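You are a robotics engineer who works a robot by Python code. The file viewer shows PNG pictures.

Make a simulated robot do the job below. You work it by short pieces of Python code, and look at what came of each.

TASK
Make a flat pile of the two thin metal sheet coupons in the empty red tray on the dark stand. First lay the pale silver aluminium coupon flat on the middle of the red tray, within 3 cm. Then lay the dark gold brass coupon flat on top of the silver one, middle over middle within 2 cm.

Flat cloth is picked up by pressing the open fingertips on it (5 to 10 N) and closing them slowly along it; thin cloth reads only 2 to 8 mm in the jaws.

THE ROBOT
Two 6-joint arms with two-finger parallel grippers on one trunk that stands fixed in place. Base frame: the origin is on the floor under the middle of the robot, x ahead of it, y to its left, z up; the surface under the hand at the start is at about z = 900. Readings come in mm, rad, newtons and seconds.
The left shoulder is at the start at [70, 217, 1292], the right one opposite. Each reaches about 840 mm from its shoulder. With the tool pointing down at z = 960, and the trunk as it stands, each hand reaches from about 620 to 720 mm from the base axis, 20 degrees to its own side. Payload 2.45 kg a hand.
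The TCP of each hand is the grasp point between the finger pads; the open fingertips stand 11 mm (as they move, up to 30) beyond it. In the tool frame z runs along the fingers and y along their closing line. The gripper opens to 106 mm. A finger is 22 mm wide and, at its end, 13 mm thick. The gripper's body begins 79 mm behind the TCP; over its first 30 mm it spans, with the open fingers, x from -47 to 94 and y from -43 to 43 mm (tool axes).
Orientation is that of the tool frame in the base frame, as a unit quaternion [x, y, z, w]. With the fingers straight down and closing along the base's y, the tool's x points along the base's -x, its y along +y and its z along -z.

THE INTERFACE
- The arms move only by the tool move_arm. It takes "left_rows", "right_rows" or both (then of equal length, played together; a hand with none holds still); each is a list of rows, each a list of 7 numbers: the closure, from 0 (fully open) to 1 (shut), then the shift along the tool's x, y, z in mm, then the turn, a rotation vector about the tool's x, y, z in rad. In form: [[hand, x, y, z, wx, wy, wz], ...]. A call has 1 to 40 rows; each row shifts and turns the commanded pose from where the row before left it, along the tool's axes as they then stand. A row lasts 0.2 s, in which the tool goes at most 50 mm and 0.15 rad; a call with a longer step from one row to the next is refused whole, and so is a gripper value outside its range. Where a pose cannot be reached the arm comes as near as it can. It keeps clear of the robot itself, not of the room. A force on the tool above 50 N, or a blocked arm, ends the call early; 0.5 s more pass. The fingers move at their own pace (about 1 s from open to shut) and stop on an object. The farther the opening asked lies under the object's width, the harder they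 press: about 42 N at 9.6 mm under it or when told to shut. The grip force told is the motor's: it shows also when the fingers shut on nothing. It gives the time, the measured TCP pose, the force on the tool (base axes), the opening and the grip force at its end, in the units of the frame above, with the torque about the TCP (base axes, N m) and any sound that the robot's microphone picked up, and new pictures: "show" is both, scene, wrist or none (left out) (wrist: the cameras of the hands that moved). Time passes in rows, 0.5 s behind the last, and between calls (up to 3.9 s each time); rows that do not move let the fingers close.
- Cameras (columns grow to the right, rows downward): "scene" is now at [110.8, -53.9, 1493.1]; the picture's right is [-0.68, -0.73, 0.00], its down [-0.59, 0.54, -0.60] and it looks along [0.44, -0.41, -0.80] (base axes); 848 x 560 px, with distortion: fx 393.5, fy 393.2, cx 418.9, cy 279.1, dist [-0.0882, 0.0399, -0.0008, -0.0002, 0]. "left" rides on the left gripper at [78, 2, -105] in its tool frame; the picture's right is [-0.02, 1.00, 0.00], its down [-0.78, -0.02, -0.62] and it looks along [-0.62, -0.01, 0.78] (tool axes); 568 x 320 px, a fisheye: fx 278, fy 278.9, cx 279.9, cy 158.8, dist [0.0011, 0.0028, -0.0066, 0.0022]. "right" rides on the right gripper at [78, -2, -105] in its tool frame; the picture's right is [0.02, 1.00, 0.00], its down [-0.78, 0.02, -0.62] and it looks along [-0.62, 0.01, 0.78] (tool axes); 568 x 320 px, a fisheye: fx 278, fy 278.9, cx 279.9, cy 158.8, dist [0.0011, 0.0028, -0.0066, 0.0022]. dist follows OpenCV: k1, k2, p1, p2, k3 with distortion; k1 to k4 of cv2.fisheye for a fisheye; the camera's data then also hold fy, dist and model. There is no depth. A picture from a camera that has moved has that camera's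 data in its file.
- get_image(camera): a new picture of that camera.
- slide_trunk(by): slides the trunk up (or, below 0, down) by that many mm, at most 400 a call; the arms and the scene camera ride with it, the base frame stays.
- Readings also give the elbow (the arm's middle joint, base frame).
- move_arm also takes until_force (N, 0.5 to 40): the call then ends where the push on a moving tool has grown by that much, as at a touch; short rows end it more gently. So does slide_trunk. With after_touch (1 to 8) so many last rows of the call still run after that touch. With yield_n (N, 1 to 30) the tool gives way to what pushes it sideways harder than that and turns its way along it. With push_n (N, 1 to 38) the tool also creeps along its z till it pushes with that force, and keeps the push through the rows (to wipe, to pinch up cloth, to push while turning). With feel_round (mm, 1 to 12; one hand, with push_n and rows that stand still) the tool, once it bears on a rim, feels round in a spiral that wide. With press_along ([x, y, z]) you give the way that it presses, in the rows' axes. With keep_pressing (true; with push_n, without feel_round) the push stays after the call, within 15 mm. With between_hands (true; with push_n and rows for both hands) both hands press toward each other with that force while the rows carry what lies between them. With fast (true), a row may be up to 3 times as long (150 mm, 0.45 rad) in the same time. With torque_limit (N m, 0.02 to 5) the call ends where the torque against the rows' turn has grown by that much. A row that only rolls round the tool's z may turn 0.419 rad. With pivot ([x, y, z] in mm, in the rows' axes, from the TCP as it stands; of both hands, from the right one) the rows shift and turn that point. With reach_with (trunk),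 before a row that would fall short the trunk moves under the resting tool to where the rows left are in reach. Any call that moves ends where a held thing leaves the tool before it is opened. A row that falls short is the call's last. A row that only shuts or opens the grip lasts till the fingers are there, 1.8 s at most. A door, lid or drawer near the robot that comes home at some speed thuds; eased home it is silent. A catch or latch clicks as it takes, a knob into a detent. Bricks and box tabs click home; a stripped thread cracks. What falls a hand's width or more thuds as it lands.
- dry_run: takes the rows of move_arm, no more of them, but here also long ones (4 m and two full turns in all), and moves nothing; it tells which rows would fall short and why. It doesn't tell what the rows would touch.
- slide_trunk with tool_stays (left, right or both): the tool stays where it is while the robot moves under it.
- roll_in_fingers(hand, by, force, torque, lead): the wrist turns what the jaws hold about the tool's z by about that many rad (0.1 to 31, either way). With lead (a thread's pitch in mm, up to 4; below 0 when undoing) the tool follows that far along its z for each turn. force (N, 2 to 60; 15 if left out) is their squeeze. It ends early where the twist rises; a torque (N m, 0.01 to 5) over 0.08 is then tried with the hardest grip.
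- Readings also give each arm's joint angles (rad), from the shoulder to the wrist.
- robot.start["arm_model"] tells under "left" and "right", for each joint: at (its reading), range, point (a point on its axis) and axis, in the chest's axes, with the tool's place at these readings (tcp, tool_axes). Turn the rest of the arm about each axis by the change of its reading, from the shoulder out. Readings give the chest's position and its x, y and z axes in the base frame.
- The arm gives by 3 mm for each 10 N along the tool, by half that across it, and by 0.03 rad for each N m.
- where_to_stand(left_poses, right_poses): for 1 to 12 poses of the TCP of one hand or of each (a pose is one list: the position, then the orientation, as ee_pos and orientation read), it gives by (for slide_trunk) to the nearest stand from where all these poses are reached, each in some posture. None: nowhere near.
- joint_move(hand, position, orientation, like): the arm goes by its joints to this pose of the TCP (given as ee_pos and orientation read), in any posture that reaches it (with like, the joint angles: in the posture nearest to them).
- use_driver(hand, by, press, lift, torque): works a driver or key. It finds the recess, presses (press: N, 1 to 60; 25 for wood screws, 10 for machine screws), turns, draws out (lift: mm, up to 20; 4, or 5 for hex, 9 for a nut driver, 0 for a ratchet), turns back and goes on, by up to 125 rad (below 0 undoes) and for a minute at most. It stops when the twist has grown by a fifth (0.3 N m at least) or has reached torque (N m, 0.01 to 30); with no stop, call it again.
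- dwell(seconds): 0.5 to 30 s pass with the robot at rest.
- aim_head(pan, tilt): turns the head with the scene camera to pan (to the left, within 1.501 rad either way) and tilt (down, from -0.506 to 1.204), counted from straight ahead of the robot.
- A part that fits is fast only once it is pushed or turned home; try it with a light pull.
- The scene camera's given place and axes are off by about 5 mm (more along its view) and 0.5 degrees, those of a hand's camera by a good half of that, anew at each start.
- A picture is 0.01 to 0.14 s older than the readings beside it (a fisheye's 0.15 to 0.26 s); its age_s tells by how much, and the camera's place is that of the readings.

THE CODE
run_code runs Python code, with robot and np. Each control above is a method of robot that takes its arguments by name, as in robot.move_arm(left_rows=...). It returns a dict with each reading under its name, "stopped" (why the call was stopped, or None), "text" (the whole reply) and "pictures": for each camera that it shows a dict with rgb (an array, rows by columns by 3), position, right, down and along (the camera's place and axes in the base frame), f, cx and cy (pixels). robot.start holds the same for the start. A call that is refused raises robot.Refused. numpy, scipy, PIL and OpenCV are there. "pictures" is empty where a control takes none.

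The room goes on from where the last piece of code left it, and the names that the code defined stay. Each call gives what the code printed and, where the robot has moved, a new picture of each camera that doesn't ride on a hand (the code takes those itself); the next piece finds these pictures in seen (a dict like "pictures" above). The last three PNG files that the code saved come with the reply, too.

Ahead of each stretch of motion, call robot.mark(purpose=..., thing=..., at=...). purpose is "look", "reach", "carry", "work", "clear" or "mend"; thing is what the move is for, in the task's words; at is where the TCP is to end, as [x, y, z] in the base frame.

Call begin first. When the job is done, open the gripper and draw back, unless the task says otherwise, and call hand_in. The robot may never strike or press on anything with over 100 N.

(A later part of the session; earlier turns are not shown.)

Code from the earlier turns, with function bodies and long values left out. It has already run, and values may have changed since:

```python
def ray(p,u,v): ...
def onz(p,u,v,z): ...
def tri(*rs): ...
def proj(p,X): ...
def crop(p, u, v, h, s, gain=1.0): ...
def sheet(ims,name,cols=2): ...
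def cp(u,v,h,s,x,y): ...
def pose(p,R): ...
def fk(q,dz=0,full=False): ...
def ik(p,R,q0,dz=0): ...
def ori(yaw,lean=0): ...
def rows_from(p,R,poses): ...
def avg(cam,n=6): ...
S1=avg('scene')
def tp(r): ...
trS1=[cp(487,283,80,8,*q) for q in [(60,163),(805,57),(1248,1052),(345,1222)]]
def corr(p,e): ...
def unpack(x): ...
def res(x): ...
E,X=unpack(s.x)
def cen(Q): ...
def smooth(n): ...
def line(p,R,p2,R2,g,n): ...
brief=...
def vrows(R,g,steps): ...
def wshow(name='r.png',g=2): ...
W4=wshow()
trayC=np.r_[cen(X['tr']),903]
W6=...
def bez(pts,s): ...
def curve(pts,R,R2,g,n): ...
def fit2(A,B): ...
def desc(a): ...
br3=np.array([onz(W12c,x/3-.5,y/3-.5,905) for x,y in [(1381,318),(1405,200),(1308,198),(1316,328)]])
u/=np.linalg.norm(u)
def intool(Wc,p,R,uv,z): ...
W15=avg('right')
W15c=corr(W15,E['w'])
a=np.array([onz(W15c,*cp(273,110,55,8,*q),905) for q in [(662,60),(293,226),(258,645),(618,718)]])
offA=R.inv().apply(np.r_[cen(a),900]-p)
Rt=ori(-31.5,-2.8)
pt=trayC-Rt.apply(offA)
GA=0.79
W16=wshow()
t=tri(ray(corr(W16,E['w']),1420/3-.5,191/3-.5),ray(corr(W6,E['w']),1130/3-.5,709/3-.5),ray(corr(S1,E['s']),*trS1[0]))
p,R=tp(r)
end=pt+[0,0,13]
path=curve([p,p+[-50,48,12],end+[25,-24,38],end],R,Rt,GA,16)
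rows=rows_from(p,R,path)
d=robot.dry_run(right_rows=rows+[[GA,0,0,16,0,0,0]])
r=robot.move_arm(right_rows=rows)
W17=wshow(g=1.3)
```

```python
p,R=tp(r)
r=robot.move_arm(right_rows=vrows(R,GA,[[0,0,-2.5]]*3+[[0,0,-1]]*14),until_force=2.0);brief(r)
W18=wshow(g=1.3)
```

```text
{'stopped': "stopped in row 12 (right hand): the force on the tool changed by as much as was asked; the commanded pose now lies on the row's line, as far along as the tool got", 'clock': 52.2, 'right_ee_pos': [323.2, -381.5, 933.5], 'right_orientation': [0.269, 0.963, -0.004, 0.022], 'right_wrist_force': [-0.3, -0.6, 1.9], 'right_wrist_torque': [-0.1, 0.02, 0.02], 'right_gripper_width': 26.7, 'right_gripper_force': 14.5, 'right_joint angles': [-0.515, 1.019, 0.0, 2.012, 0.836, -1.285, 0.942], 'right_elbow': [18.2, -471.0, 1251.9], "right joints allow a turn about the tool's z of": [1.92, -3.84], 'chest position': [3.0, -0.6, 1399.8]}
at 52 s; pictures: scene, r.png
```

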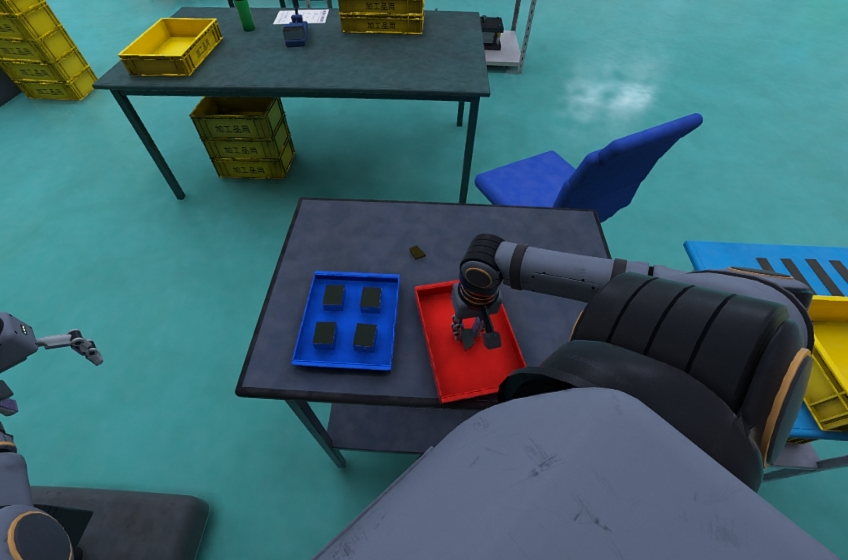

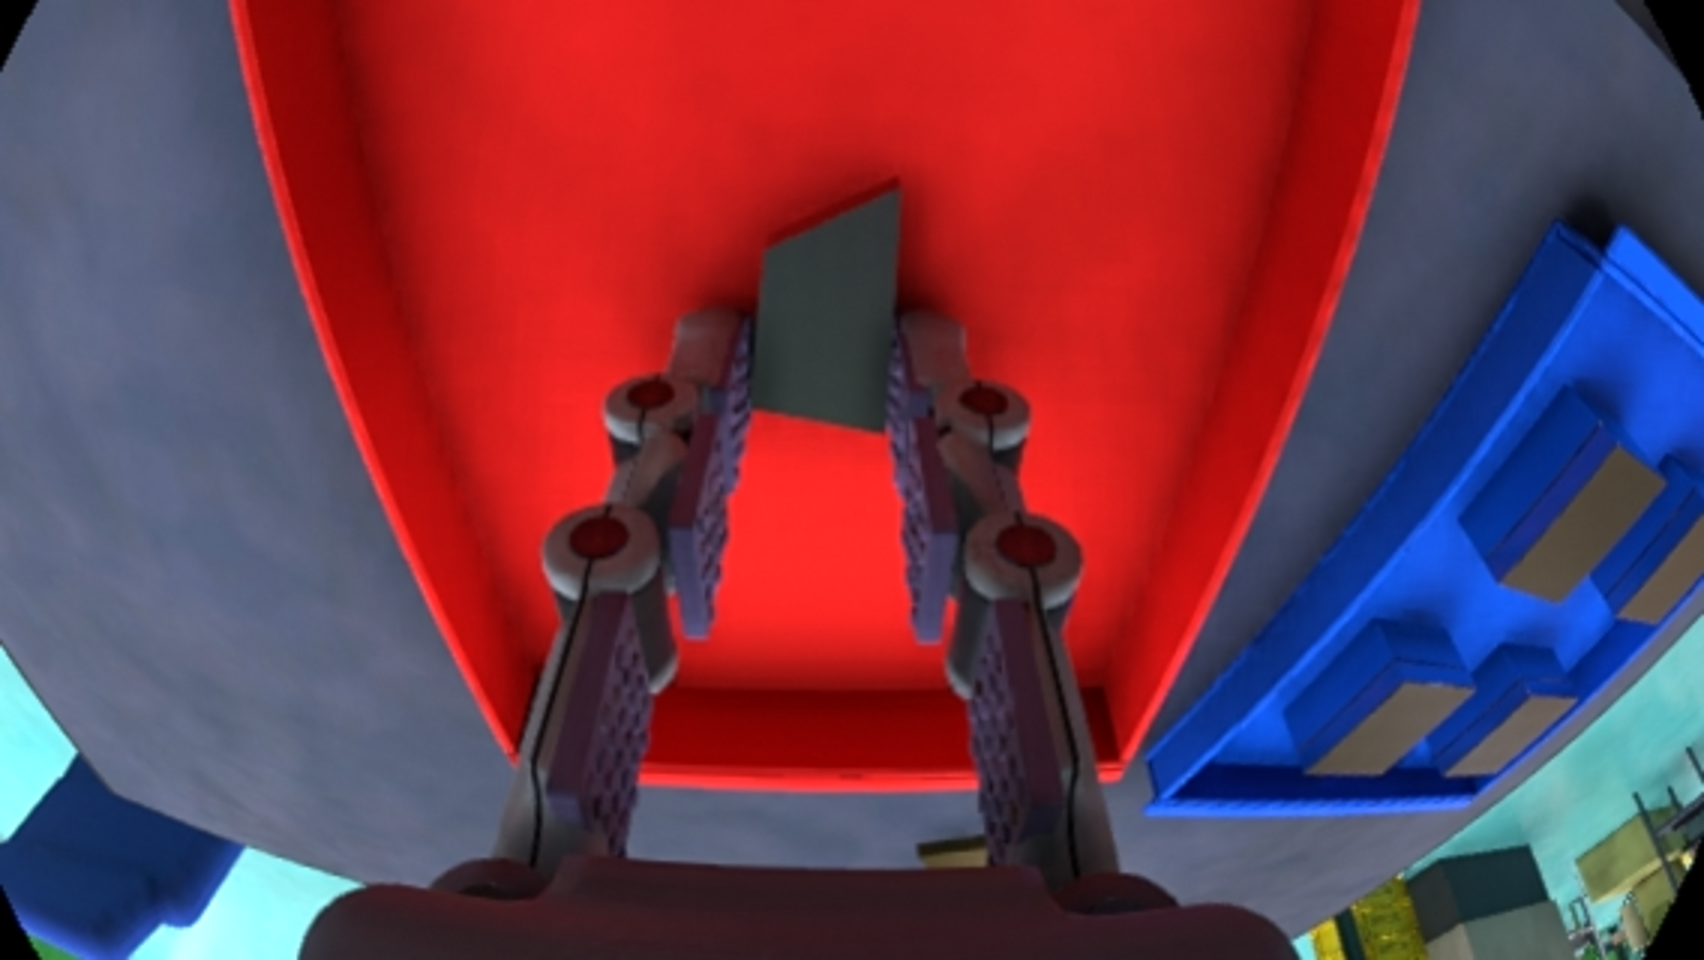

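```python
p,R=tp(r);pplace,Rplace=p,R
br4=np.array([onz(corr(W16,E['w']),x/3-.5,y/3-.5,905) for x,y in [(1156,530),(1171,445),(1082,452),(1098,540)]]);desc(br4)
brC=(cen(X['br'])+cen(br3)+cen(br4))/3
yawB=-107;Rb=ori(yawB,0);pb=np.r_[brC,929.5]+Rb.apply([-1.5,0,0]);print(pb)
GO=0.53
end=pb+[0,0,17]
path=curve([p,p+[0,0,75],end+[-75,25,60],end],R,Rb,GO,16)
print(np.array([x[1] for x in path]).round())
rows=rows_from(p,R,path);print(np.abs(rows).max(0))
d=robot.dry_run(right_rows=rows+[[GO,0,0,20,0,0,0]]);print(d['text']);assert d['text'].startswith('every')
robot.mark(purpose='clear',thing='pale silver aluminium coupon',at=[float(x) for x in p])
r=robot.move_arm(right_rows=[[GO,0,0,0,0,0,0]]);brief(r)
W19=avg('right');assert r['right_gripper_width']>45
robot.mark(purpose='reach',thing='dark gold brass coupon',at=[float(x) for x in pb])
r=robot.move_arm(right_rows=rows);brief(r)
W20=wshow();sheet([crop(W19,273,110,55,8,1.5),crop(W20,273,110,55,8,2.2)],'c.png')
```

```text
[[572.0, -449.2], [539.8, -439.6], [531.8, -464.6], [568.3, -467.4]] [ 551.98 -455.15] [33.61 26.18 36.54 18.6 ] [ 163.4  -107.6    -4.51   78.53]
[ 552.91 -456.24  929.5 ]
[[ 323. -382.  937.]
 [ 325. -382.  945.]
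 [ 330. -384.  958.]
 [ 342. -387.  971.]
 [ 359. -393.  981.]
 [ 381. -400.  987.]
 [ 404. -408.  990.]
 [ 429. -416.  990.]
 [ 454. -424.  988.]
 [ 477. -431.  983.]
 [ 499. -438.  976.]
 [ 517. -444.  968.]
 [ 532. -449.  960.]
 [ 544. -453.  953.]
 [ 551. -455.  948.]
 [ 553. -456.  946.]]
[ 0.53 19.96 20.92 12.37  0.    0.    0.12]
every row is in reach
{'stopped': None, 'clock': 52.9, 'right_ee_pos': [323.6, -379.9, 933.7], 'right_orientation': [0.27, 0.963, -0.004, 0.022], 'right_wrist_force': [-0.1, -0.4, 0.2], 'right_mean force': [0.44, 0.03, 0.76], 'right_wrist_torque': [0.03, 0.03, -0.01], 'right_gripper_width': 49.3, 'right_gripper_force': 0.0, 'right_joint angles': [-0.513, 1.014, 0.0, 2.011, 0.833, -1.29, 0.939], 'right_elbow': [18.7, -469.1, 1250.4], "right joints allow a turn about the tool's z of": [1.92, -3.84], 'chest position': [3.1, -0.7, 1399.8]}
{'stopped': None, 'clock': 56.7, 'right_ee_pos': [552.4, -456.1, 947.3], 'right_orientation': [0.803, 0.596, 0.001, 0.0], 'right_wrist_force': [0.0, -0.6, -0.3], 'right_wrist_torque': [-0.05, -0.01, -0.01], 'right_gripper_width': 49.3, 'right_gripper_force': 0.1, 'right_joint angles': [0.592, 0.478, 0.0, 0.906, 0.394, -1.55, 1.576], 'right_elbow': [240.8, -354.2, 1198.7], "right joints allow a turn about the tool's z of": [1.396, -4.538], 'chest position': [4.8, -0.6, 1401.4]}
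at 57 s; pictures: scene, r.png, c.png
```

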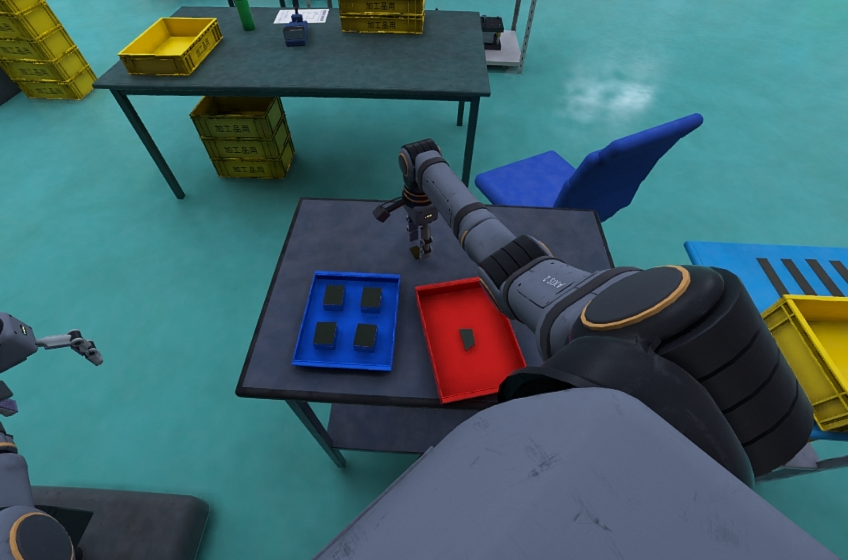

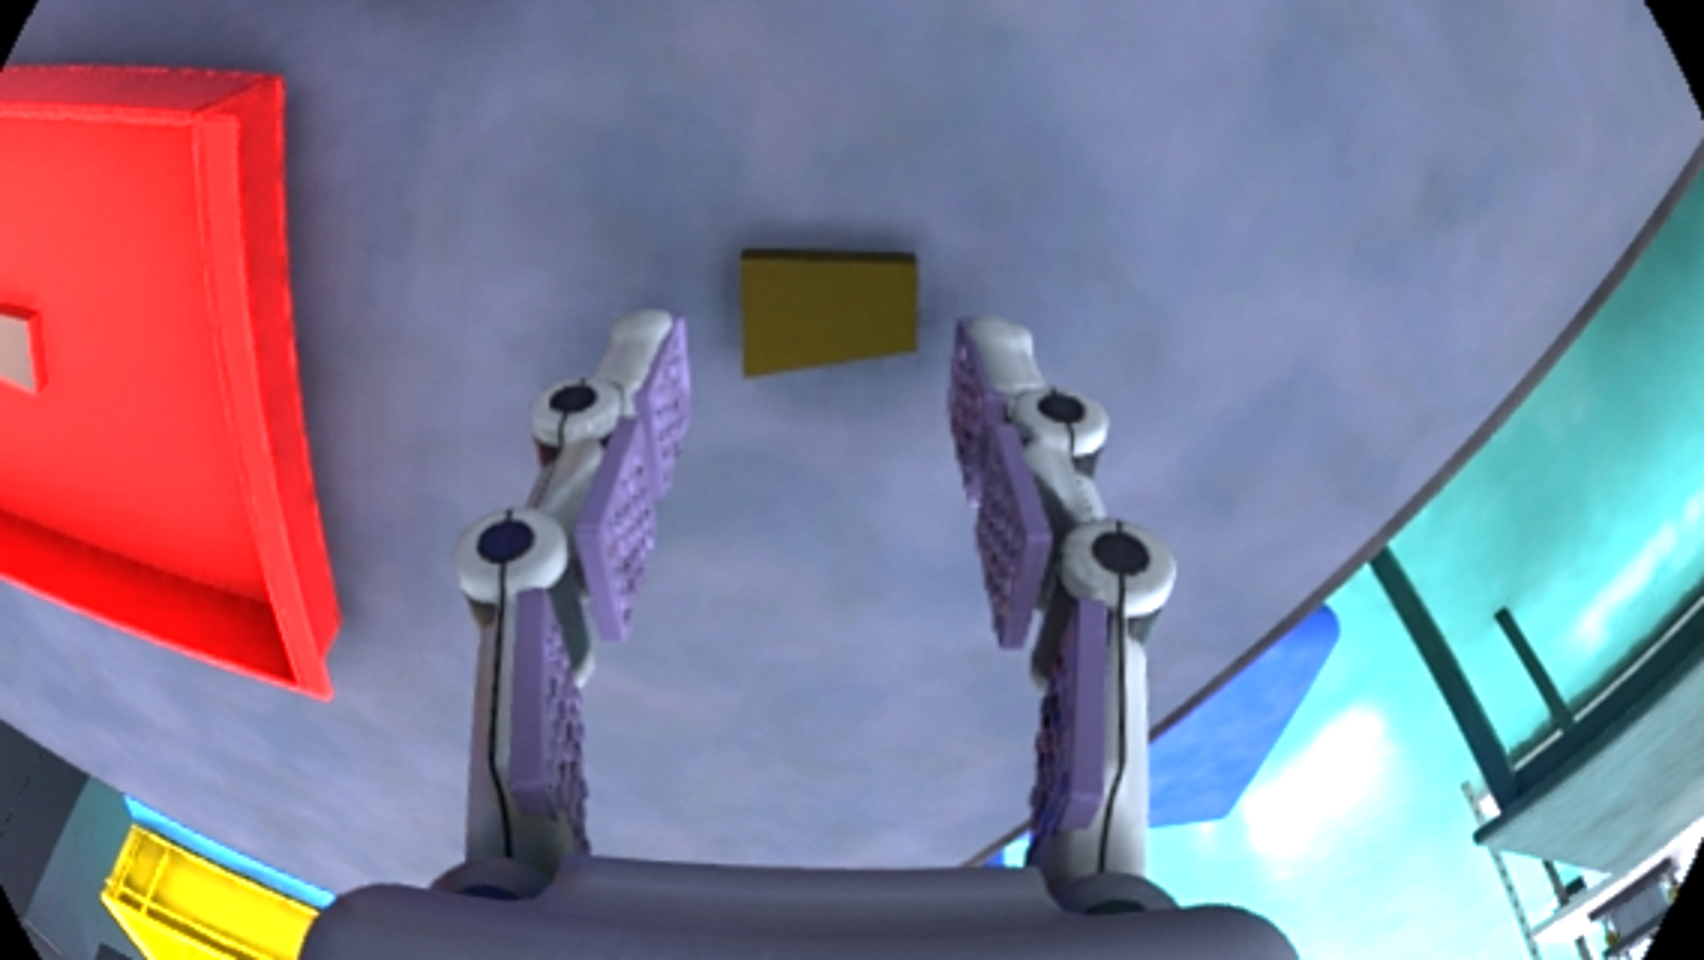

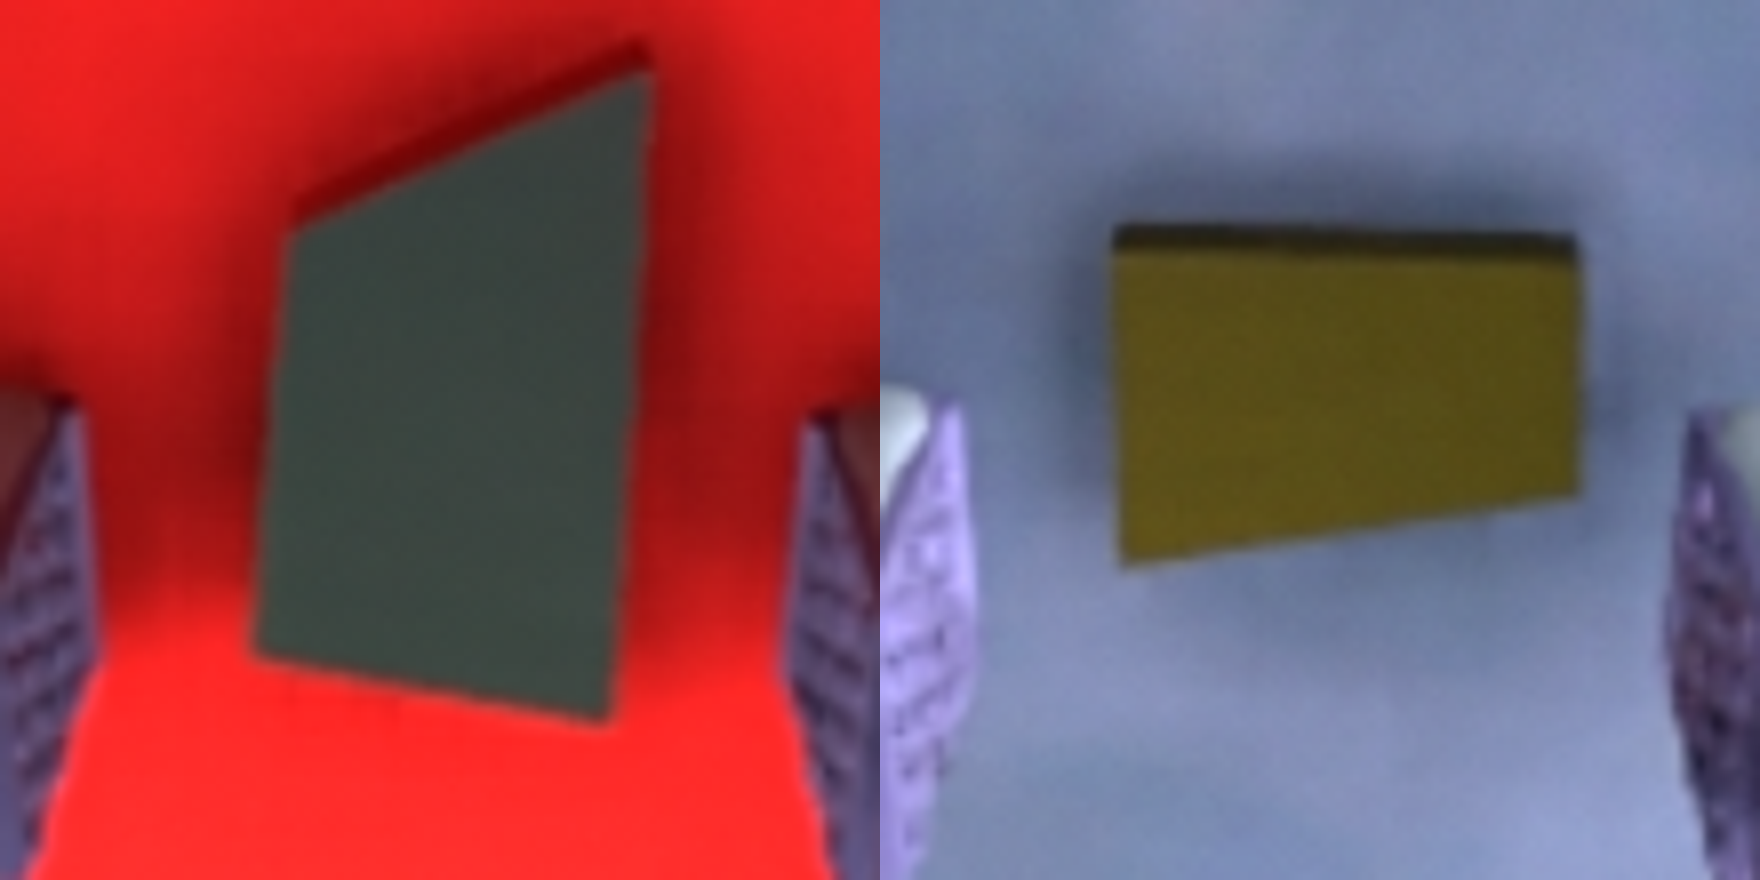

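```python
p,R=tp(r);W20c=corr(W20,E['w'])
br5=np.array([onz(W20c,*cp(273,110,55,8,x-880,y),905) for x,y in [(1583,267),(1111,250),(1121,571),(1581,495)]]);desc(br5)
Tb=R.inv().apply(br5-np.r_[p[:2],929]);print(Tb,cen(Tb))
al5=np.array([onz(corr(W19,E['w']),*cp(273,110,55,8,*q),909) for q in [(657,68),(288,234),(252,652),(612,724)]]);desc(al5)
S4=avg('scene',8);S4c=corr(S4,E['s'])
crop(S4,470,340,70,7,1.3).save('c.png')
print((proj(S4c,al5)-[400,270]+.5)*7,(proj(S4c,X['tr'])-[400,270]+.5)*7)
```

```text
[[573.1, -446.0], [541.2, -435.6], [533.2, -461.1], [568.7, -464.3]] [ 553.04 -451.64] [33.52 26.79 35.69 18.76] [ 161.78 -107.48   -5.11   76.62]
[[ 15.57  16.84  24.05]
 [ 16.38 -16.67  24.01]
 [-10.41 -16.98  23.96]
 [ -3.16  17.97  24.02]] [ 4.41 -0.7 ]
[[298.2, -352.7], [296.4, -377.3], [321.8, -396.8], [340.0, -378.3]] [ 314.94 -375.81] [24.69 31.97 25.94 49.04] [-94.01 -37.56  45.46 148.49]
[[476.34 567.93]
 [540.98 518.3 ]
 [522.13 419.29]
 [432.13 416.59]] [[107.84 119.47]
 [645.05  34.85]
 [929.19 803.17]
 [300.69 931.84]]
at 57 s; pictures: c.png
```

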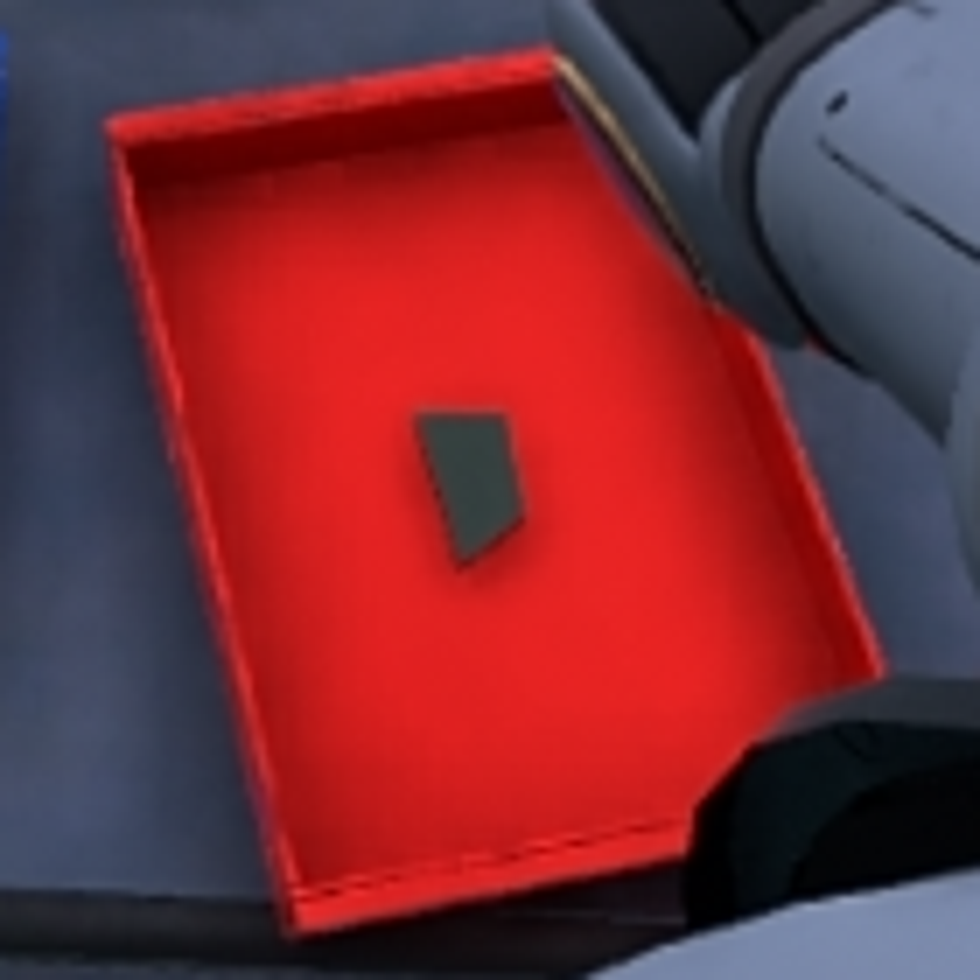

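```python
sh=R.apply([3.0,0.5,0])/4
robot.mark(purpose='reach',thing='dark gold brass coupon',at=[float(p[0]+4*sh[0]),float(p[1]+4*sh[1]),929.])
r=robot.move_arm(right_rows=vrows(R,0.57,[[sh[0],sh[1],-3.7]]*4+[[0,0,-1]]*12),until_force=2.5);brief(r)
assert r['stopped'] and 925.5<r['right_ee_pos'][2]<931.5
GB=0.71
r=robot.move_arm(right_rows=[[0.63,0,0,0,0,0,0],[GB,0,0,0,0,0,0]]);brief(r)
W21=avg('right');crop(W21,273,110,55,8,2.2).save('c.png')
```

```text
{'stopped': "stopped in row 10 (right hand): the force on the tool changed by as much as was asked; the commanded pose now lies on the row's line, as far along as the tool got", 'clock': 59.1, 'right_ee_pos': [554.2, -454.3, 928.3], 'right_orientation': [0.805, 0.593, 0.0, 0.0], 'right_wrist_force': [1.5, 1.1, 1.4], 'right_wrist_torque': [0.03, 0.03, -0.04], 'right_gripper_width': 45.3, 'right_gripper_force': 0.1, 'right_joint angles': [0.611, 0.457, 0.0, 0.833, 0.374, -1.494, 1.571], 'right_elbow': [246.7, -346.0, 1197.9], "right joints allow a turn about the tool's z of": [1.396, -4.538], 'chest position': [5.0, -0.3, 1401.4]}
{'stopped': None, 'clock': 60.1, 'right_ee_pos': [554.7, -455.0, 930.2], 'right_orientation': [0.806, 0.592, 0.001, 0.002], 'right_wrist_force': [-0.8, -0.1, 2.8], 'right_mean force': [0.37, 0.11, 2.44], 'right_wrist_torque': [0.01, 0.07, 0.04], 'right_gripper_width': 35.5, 'right_gripper_force': 18.8, 'right_joint angles': [0.607, 0.457, 0.0, 0.838, 0.37, -1.494, 1.573], 'right_elbow': [246.7, -346.0, 1197.9], "right joints allow a turn about the tool's z of": [1.396, -4.538], 'chest position': [4.9, -0.6, 1401.1]}
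at 60 s; pictures: scene, c.png
```

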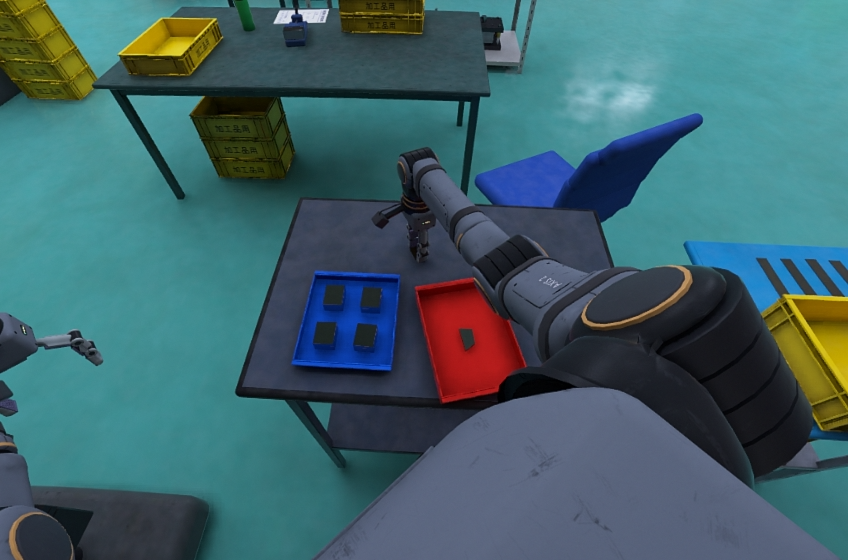

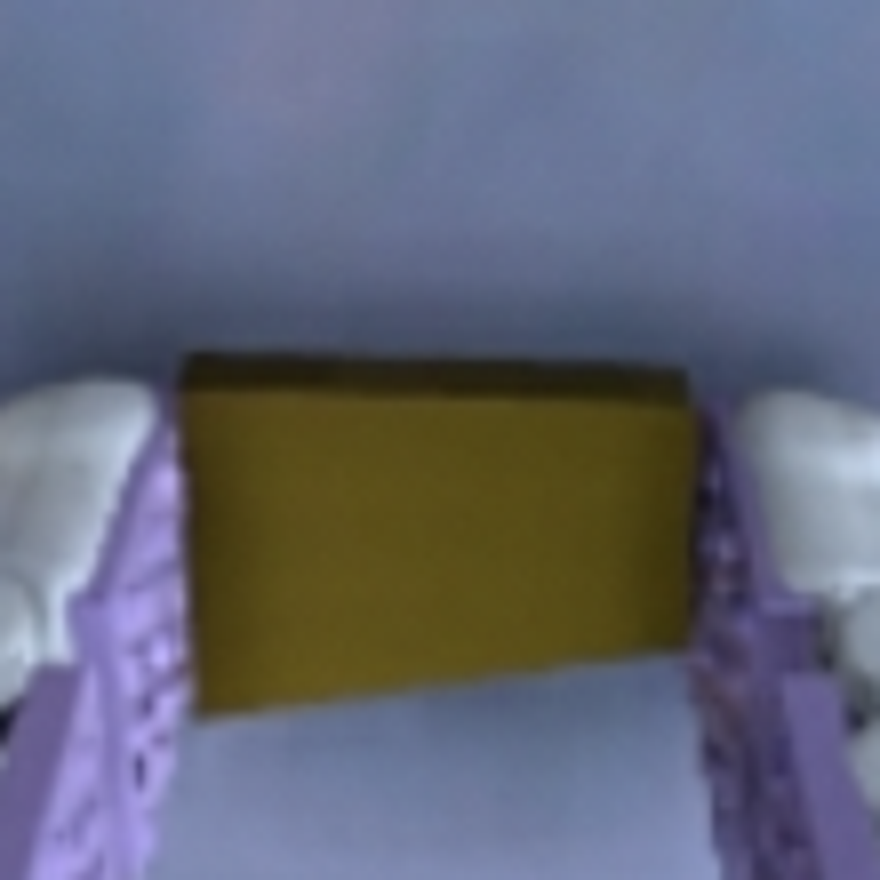

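```python
p,R=tp(r)
b=np.array([onz(corr(W21,E['w']),*cp(273,110,55,8,*q),905) for q in [(695,408),(180,388),(196,722),(690,648)]])
offB=R.inv().apply(np.r_[cen(b),900]-p);print(offB)
Rt2=ori(-127,0);pt2=np.r_[315.5,-375.5,909]-Rt2.apply(offB);print(pt2)
end=pt2+[0,0,15]
path=curve([p,p+[0,0,70],end+[70,-22,42],end],R,Rt2,GB,20)
print(np.array([x[1] for x in path]).round())
rows=rows_from(p,R,path)
d=robot.dry_run(right_rows=rows+[[GB,0,0,18,0,0,0]]);print(d['text']);assert d['text'].startswith('every')
robot.mark(purpose='carry',thing='dark gold brass coupon',at=[float(x) for x in pt2])
r=robot.move_arm(right_rows=rows);brief(r)
W22=wshow(g=1.3);sheet([crop(W21,273,110,55,8,2.2),crop(W22,273,110,55,8,1.8)],'c.png')
```

```text
[ 3.78 -4.32 30.18]
[ 316.67 -381.12  939.18]
[[ 555. -455.  932.]
 [ 554. -455.  938.]
 [ 551. -454.  947.]
 [ 545. -452.  956.]
 [ 534. -449.  966.]
 [ 520. -444.  973.]
 [ 503. -439.  978.]
 [ 485. -433.  982.]
 [ 465. -427.  984.]
 [ 445. -421.  985.]
 [ 425. -415.  984.]
 [ 406. -409.  982.]
 [ 387. -403.  979.]
 [ 370. -398.  975.]
 [ 355. -393.  971.]
 [ 342. -389.  966.]
 [ 331. -386.  962.]
 [ 323. -383.  958.]
 [ 318. -382.  955.]
 [ 317. -381.  954.]]
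every row is in reach
{'stopped': None, 'clock': 65.3, 'right_ee_pos': [318.3, -380.1, 953.6], 'right_orientation': [0.893, 0.45, -0.001, 0.001], 'right_wrist_force': [0.3, 1.0, -1.9], 'right_wrist_torque': [0.0, 0.01, 0.01], 'right_gripper_width': 35.5, 'right_gripper_force': 18.0, 'right_joint angles': [-0.557, 1.189, 0.0, 2.051, 0.981, -1.243, 2.679], 'right_elbow': [38.1, -489.7, 1288.9], "right joints allow a turn about the tool's z of": [0.349, -5.585], 'chest position': [3.5, -1.2, 1400.0]}
at 65 s; pictures: scene, r.png, c.png
```

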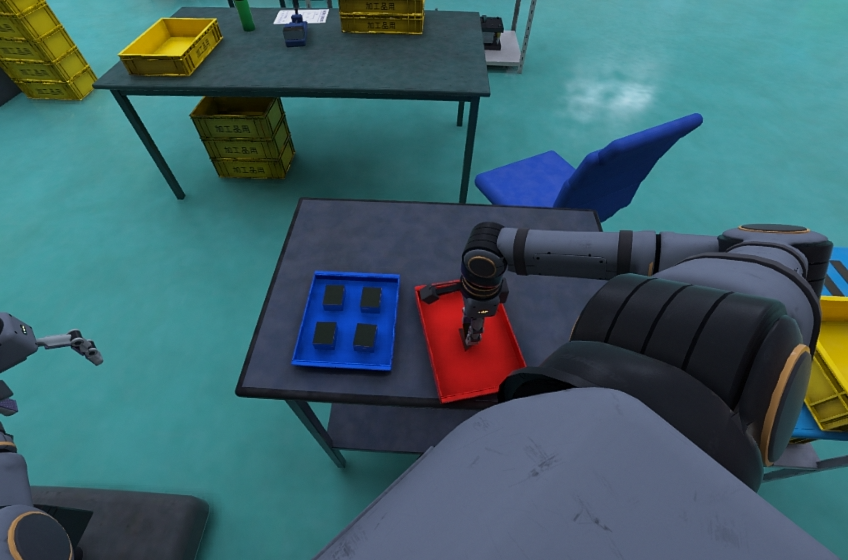

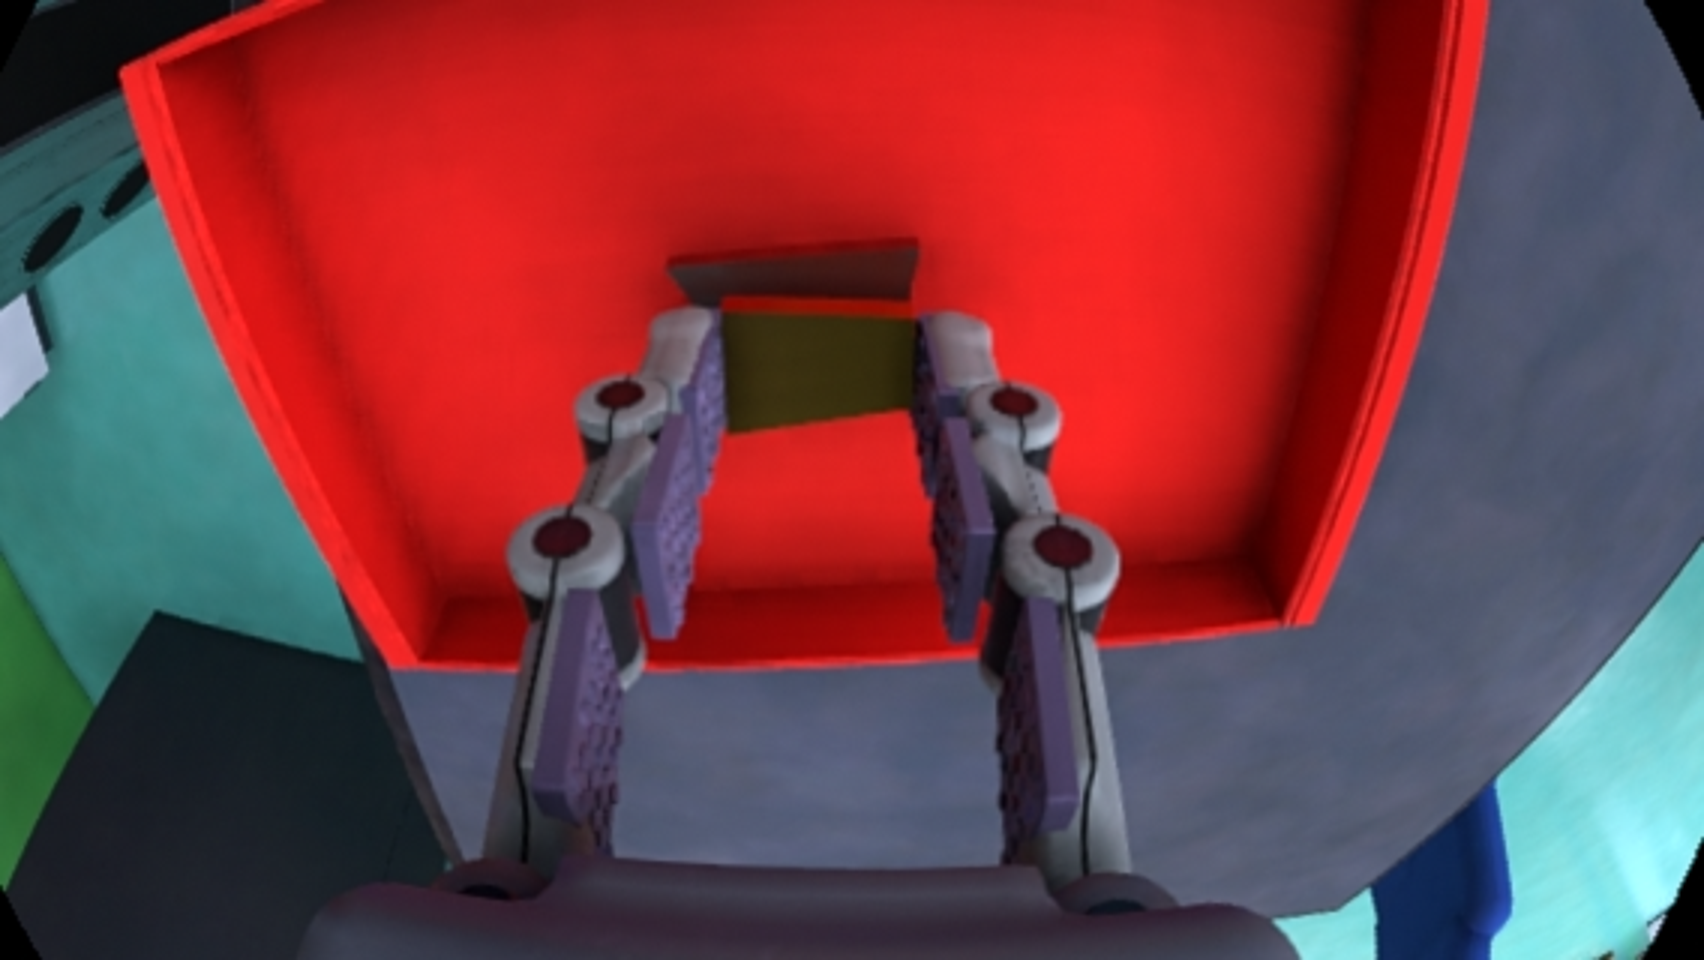

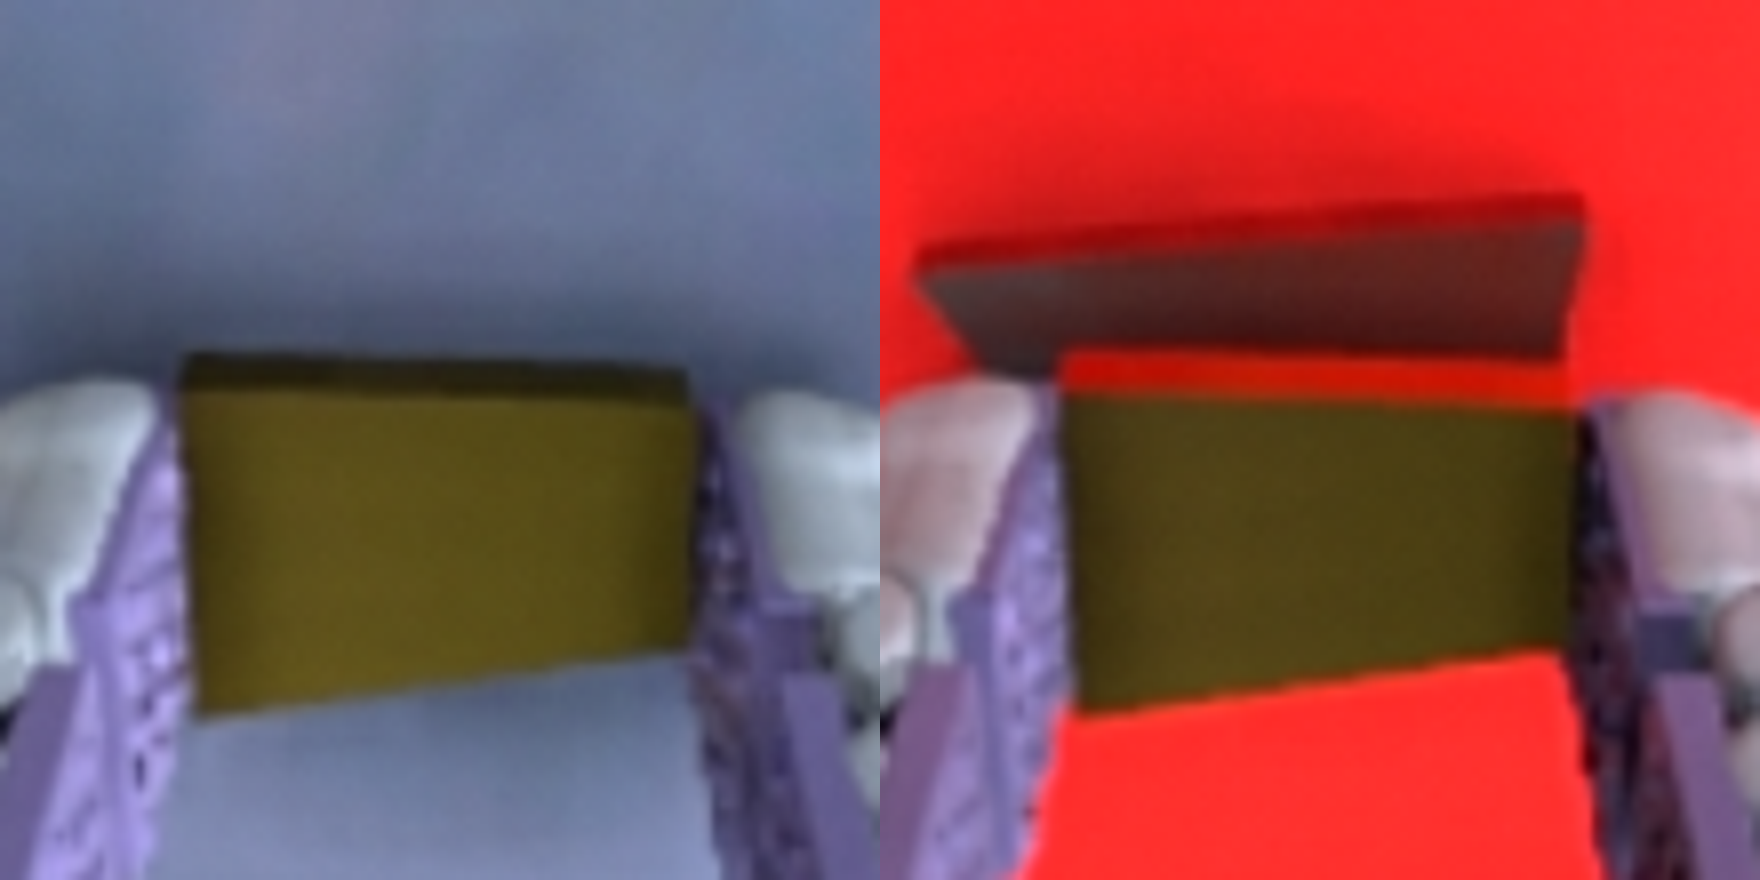

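```python
p,R=tp(r);W22c=corr(W22,E['w'])
m=np.array([onz(W22c,*cp(273,110,55,8,x-880,y),909) for x,y in [(910,275),(1588,217)]]);print(np.linalg.norm(m[0]-m[1]))
a=fit2(al5[[0,3],:2],m[:,:2])(al5[:,:2])
b=np.array([onz(W22c,*cp(273,110,55,8,*q),p[2]-25) for q in [(695,408),(180,388),(196,722),(690,648)]]);desc(b)
print(cen(a),cen(b),cen(a)-cen(b))
print([onz(W22c,x/3-.5,y/3-.5,928) for x,y in [(119,70),(389,669),(1314,624)]])
```

```text
49.4213666852197
[[338.4, -378.9], [312.1, -358.3], [295.9, -379.5], [328.1, -394.6]] [ 317.74 -377.37] [33.49 26.63 35.51 18.78] [ 141.93 -127.26  -25.2    56.52]
[ 318.16 -373.67] [ 317.74 -377.37] [0.42 3.7 ]
[array([ 252.2 , -240.09,  928.  ]), array([ 164.55, -382.99,  928.  ]), array([ 382.1 , -515.05,  928.  ])]
at 65 s; pictures: none, as the robot has not moved
```

```python
sh=(cen(a)-cen(b))/4
r=robot.move_arm(right_rows=vrows(R,GB,[[sh[0],sh[1],-2.7]]*4+[[0,0,-1]]*12),until_force=2.0);brief(r)
W23=avg('right');sheet([crop(W22,273,110,55,8,1.8),crop(W23,273,110,55,8,1.8)],'c.png')
```

```text
{'stopped': "stopped in row 10 (right hand): the force on the tool changed by as much as was asked; the commanded pose now lies on the row's line, as far along as the tool got", 'clock': 67.8, 'right_ee_pos': [315.7, -378.4, 938.4], 'right_orientation': [0.893, 0.45, -0.001, 0.0], 'right_wrist_force': [0.1, 0.1, 1.6], 'right_wrist_torque': [0.03, 0.05, -0.01], 'right_gripper_width': 35.5, 'right_gripper_force': 17.7, 'right_joint angles': [-0.522, 1.058, 0.0, 2.021, 0.899, -1.304, 2.611], 'right_elbow': [22.8, -476.8, 1262.5], "right joints allow a turn about the tool's z of": [0.349, -5.585], 'chest position': [3.2, -0.9, 1400.0]}
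at 68 s; pictures: scene, c.png
```

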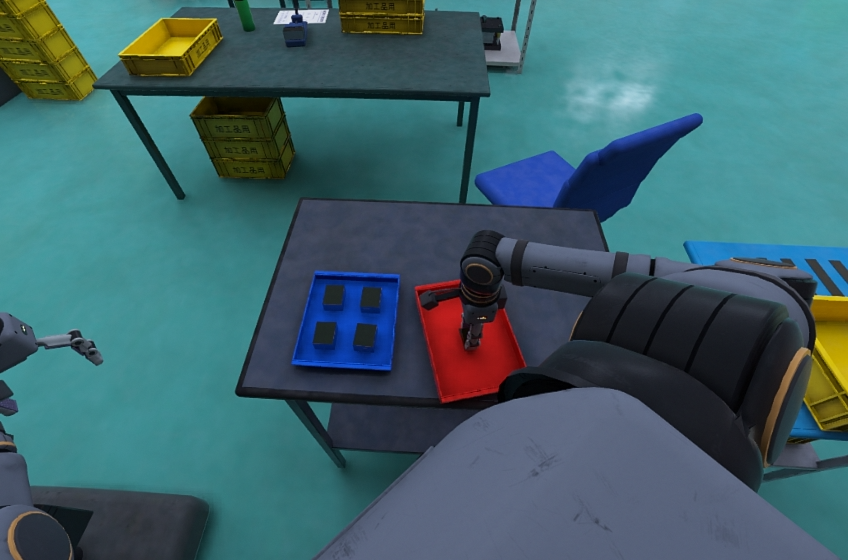

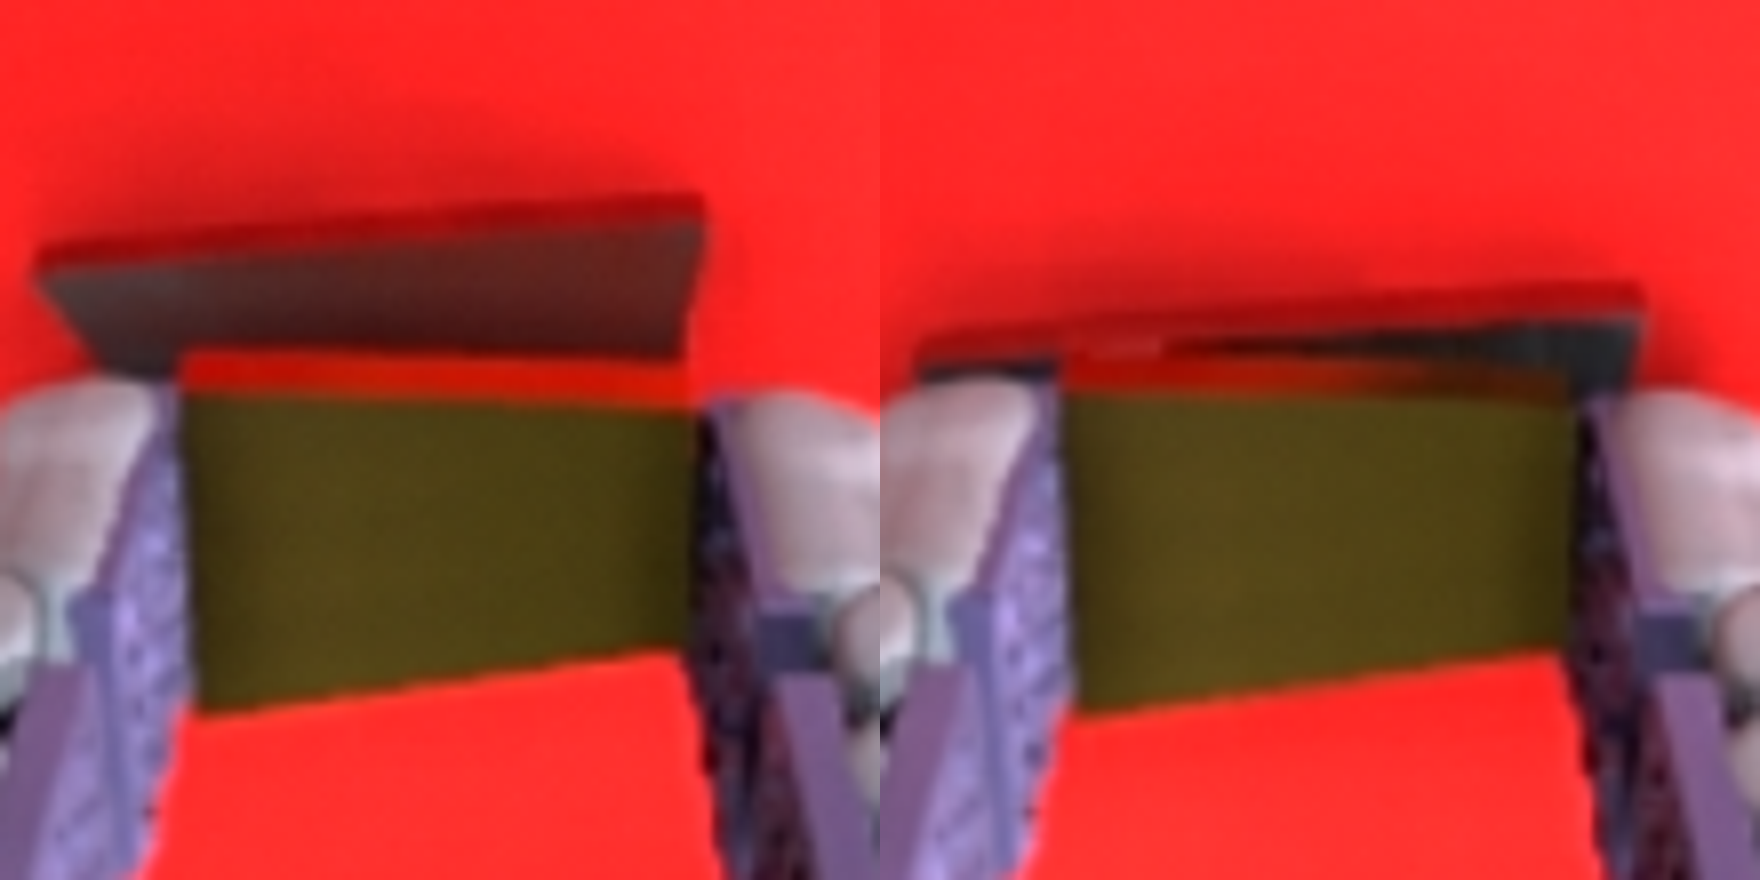

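```python
p,R=tp(r)
end=np.array([385,-490,1050.])
path=curve([p,p+[0,0,60],end+[-30,52,-28],end],R,ori(-110,0),0.0,11)
path[0]=(0.45,)+path[0][1:];path[1]=(0.45,)+path[1][1:]
rows=vrows(R,0.6,[[0,0,0.5]])+[[0.45,0,0,0,0,0,0]]+rows_from(p,R,path)
d=robot.dry_run(right_rows=rows);print(d['text']);assert d['text'].startswith('every')
robot.mark(purpose='clear',thing='dark gold brass coupon',at=[float(x) for x in end])
r=robot.move_arm(right_rows=rows);print(r['text'])
W24=wshow(g=1.3);S5=avg('scene',12)
sheet([crop(S5,470,340,70,6,1.4),crop(S5,467,339,20,21,2.0)],'c.png')
```

```text
right hand would fall short: row 6, 7, 8, 9, 10, 11, 12 (row 6: the arm can't take that pose from this posture; short by 18.0 mm and 0.035 rad; the last pose is in reach with the trunk moved by 50.0 mm; with reach_with the robot looks for a place from which the rows are in reach)
Traceback (most recent call last):
  File "code42", line 6, in <module>
    d=robot.dry_run(right_rows=rows);print(d['text']);assert d['text'].startswith('every')
                                                             ~~~~~~~~~~~~~~~~~~~~^^^^^^^^^
AssertionError
at 68 s; pictures: scene
```

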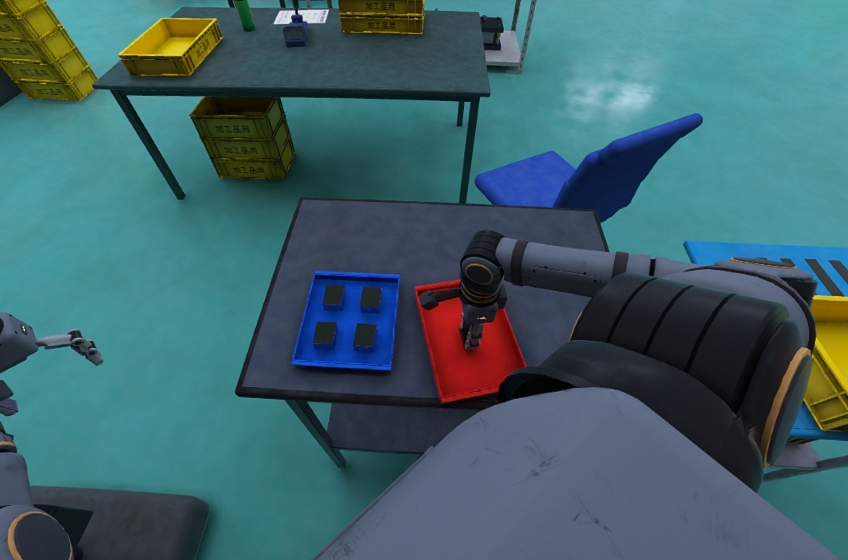

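```python
end=np.array([465,-465,1035.])
path=curve([p,p+[3,2,42],end+[-65,65,-28],end],R,ori(-120,0),0.0,11)
for i in range(3): path[i]=(0.45,)+path[i][1:]
print(np.array([x[1] for x in path]).round())
rows=vrows(R,0.6,[[0,0,0.5]])+[[0.45,0,0,0,0,0,0]]+rows_from(p,R,path)
d=robot.dry_run(right_rows=rows);print(d['text']);assert d['text'].startswith('every')
robot.mark(purpose='clear',thing='dark gold brass coupon',at=[float(x) for x in end])
r=robot.move_arm(right_rows=rows);print(r['text'])
W24=wshow(g=1.3);S5=avg('scene',12)
sheet([crop(S5,470,340,70,6,1.4),crop(S5,467,339,20,21,2.0)],'c.png')
```

```text
[[ 316. -378.  943.]
 [ 321. -379.  955.]
 [ 334. -383.  970.]
 [ 353. -390.  984.]
 [ 375. -400.  996.]
 [ 398. -413. 1007.]
 [ 419. -427. 1016.]
 [ 438. -441. 1024.]
 [ 452. -453. 1030.]
 [ 462. -462. 1034.]
 [ 465. -465. 1035.]]
every row is in reach
clock: 71.5
left_ee_pos: [640.4, 216.5, 1053.6]
left_orientation: [0.0, 1.0, 0.001, -0.001]
left_wrist_force: [0.3, 0.0, 0.3]
left_wrist_torque: [-0.01, 0.03, 0.04]
left_gripper_width: 106.0
left_gripper_force: 0.0
left_joint angles: [0.864, 0.002, 0.0, 0.929, 0.0, -1.791, -0.002]
left_elbow: [312.5, 219.1, 1230.1]
right_ee_pos: [466.6, -463.8, 1036.3]
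right_orientation: [0.867, 0.498, -0.001, -0.001]
right_wrist_force: [0.8, 0.1, 0.8]
right_wrist_torque: [0.02, 0.02, -0.05]
right_gripper_width: 105.5
right_gripper_force: 0.0
right_joint angles: [0.225, 0.819, 0.0, 1.543, 0.813, -1.777, 2.077]
right_elbow: [142.7, -434.2, 1212.3]
right joints allow a turn about the tool's z of: [0.873, -5.061]
trunk travel left (down, up): [-874.0, 66.0]
chest position: [6.0, -1.4, 1401.7]
chest axes: [[1.0, 0.0, -0.0035], [0.0, 1.0, 0.001], [0.0035, -0.001, 1.0]]
head pan, tilt: [-0.747, 0.918]
at 71 s; pictures: scene, r.png, c.png
```

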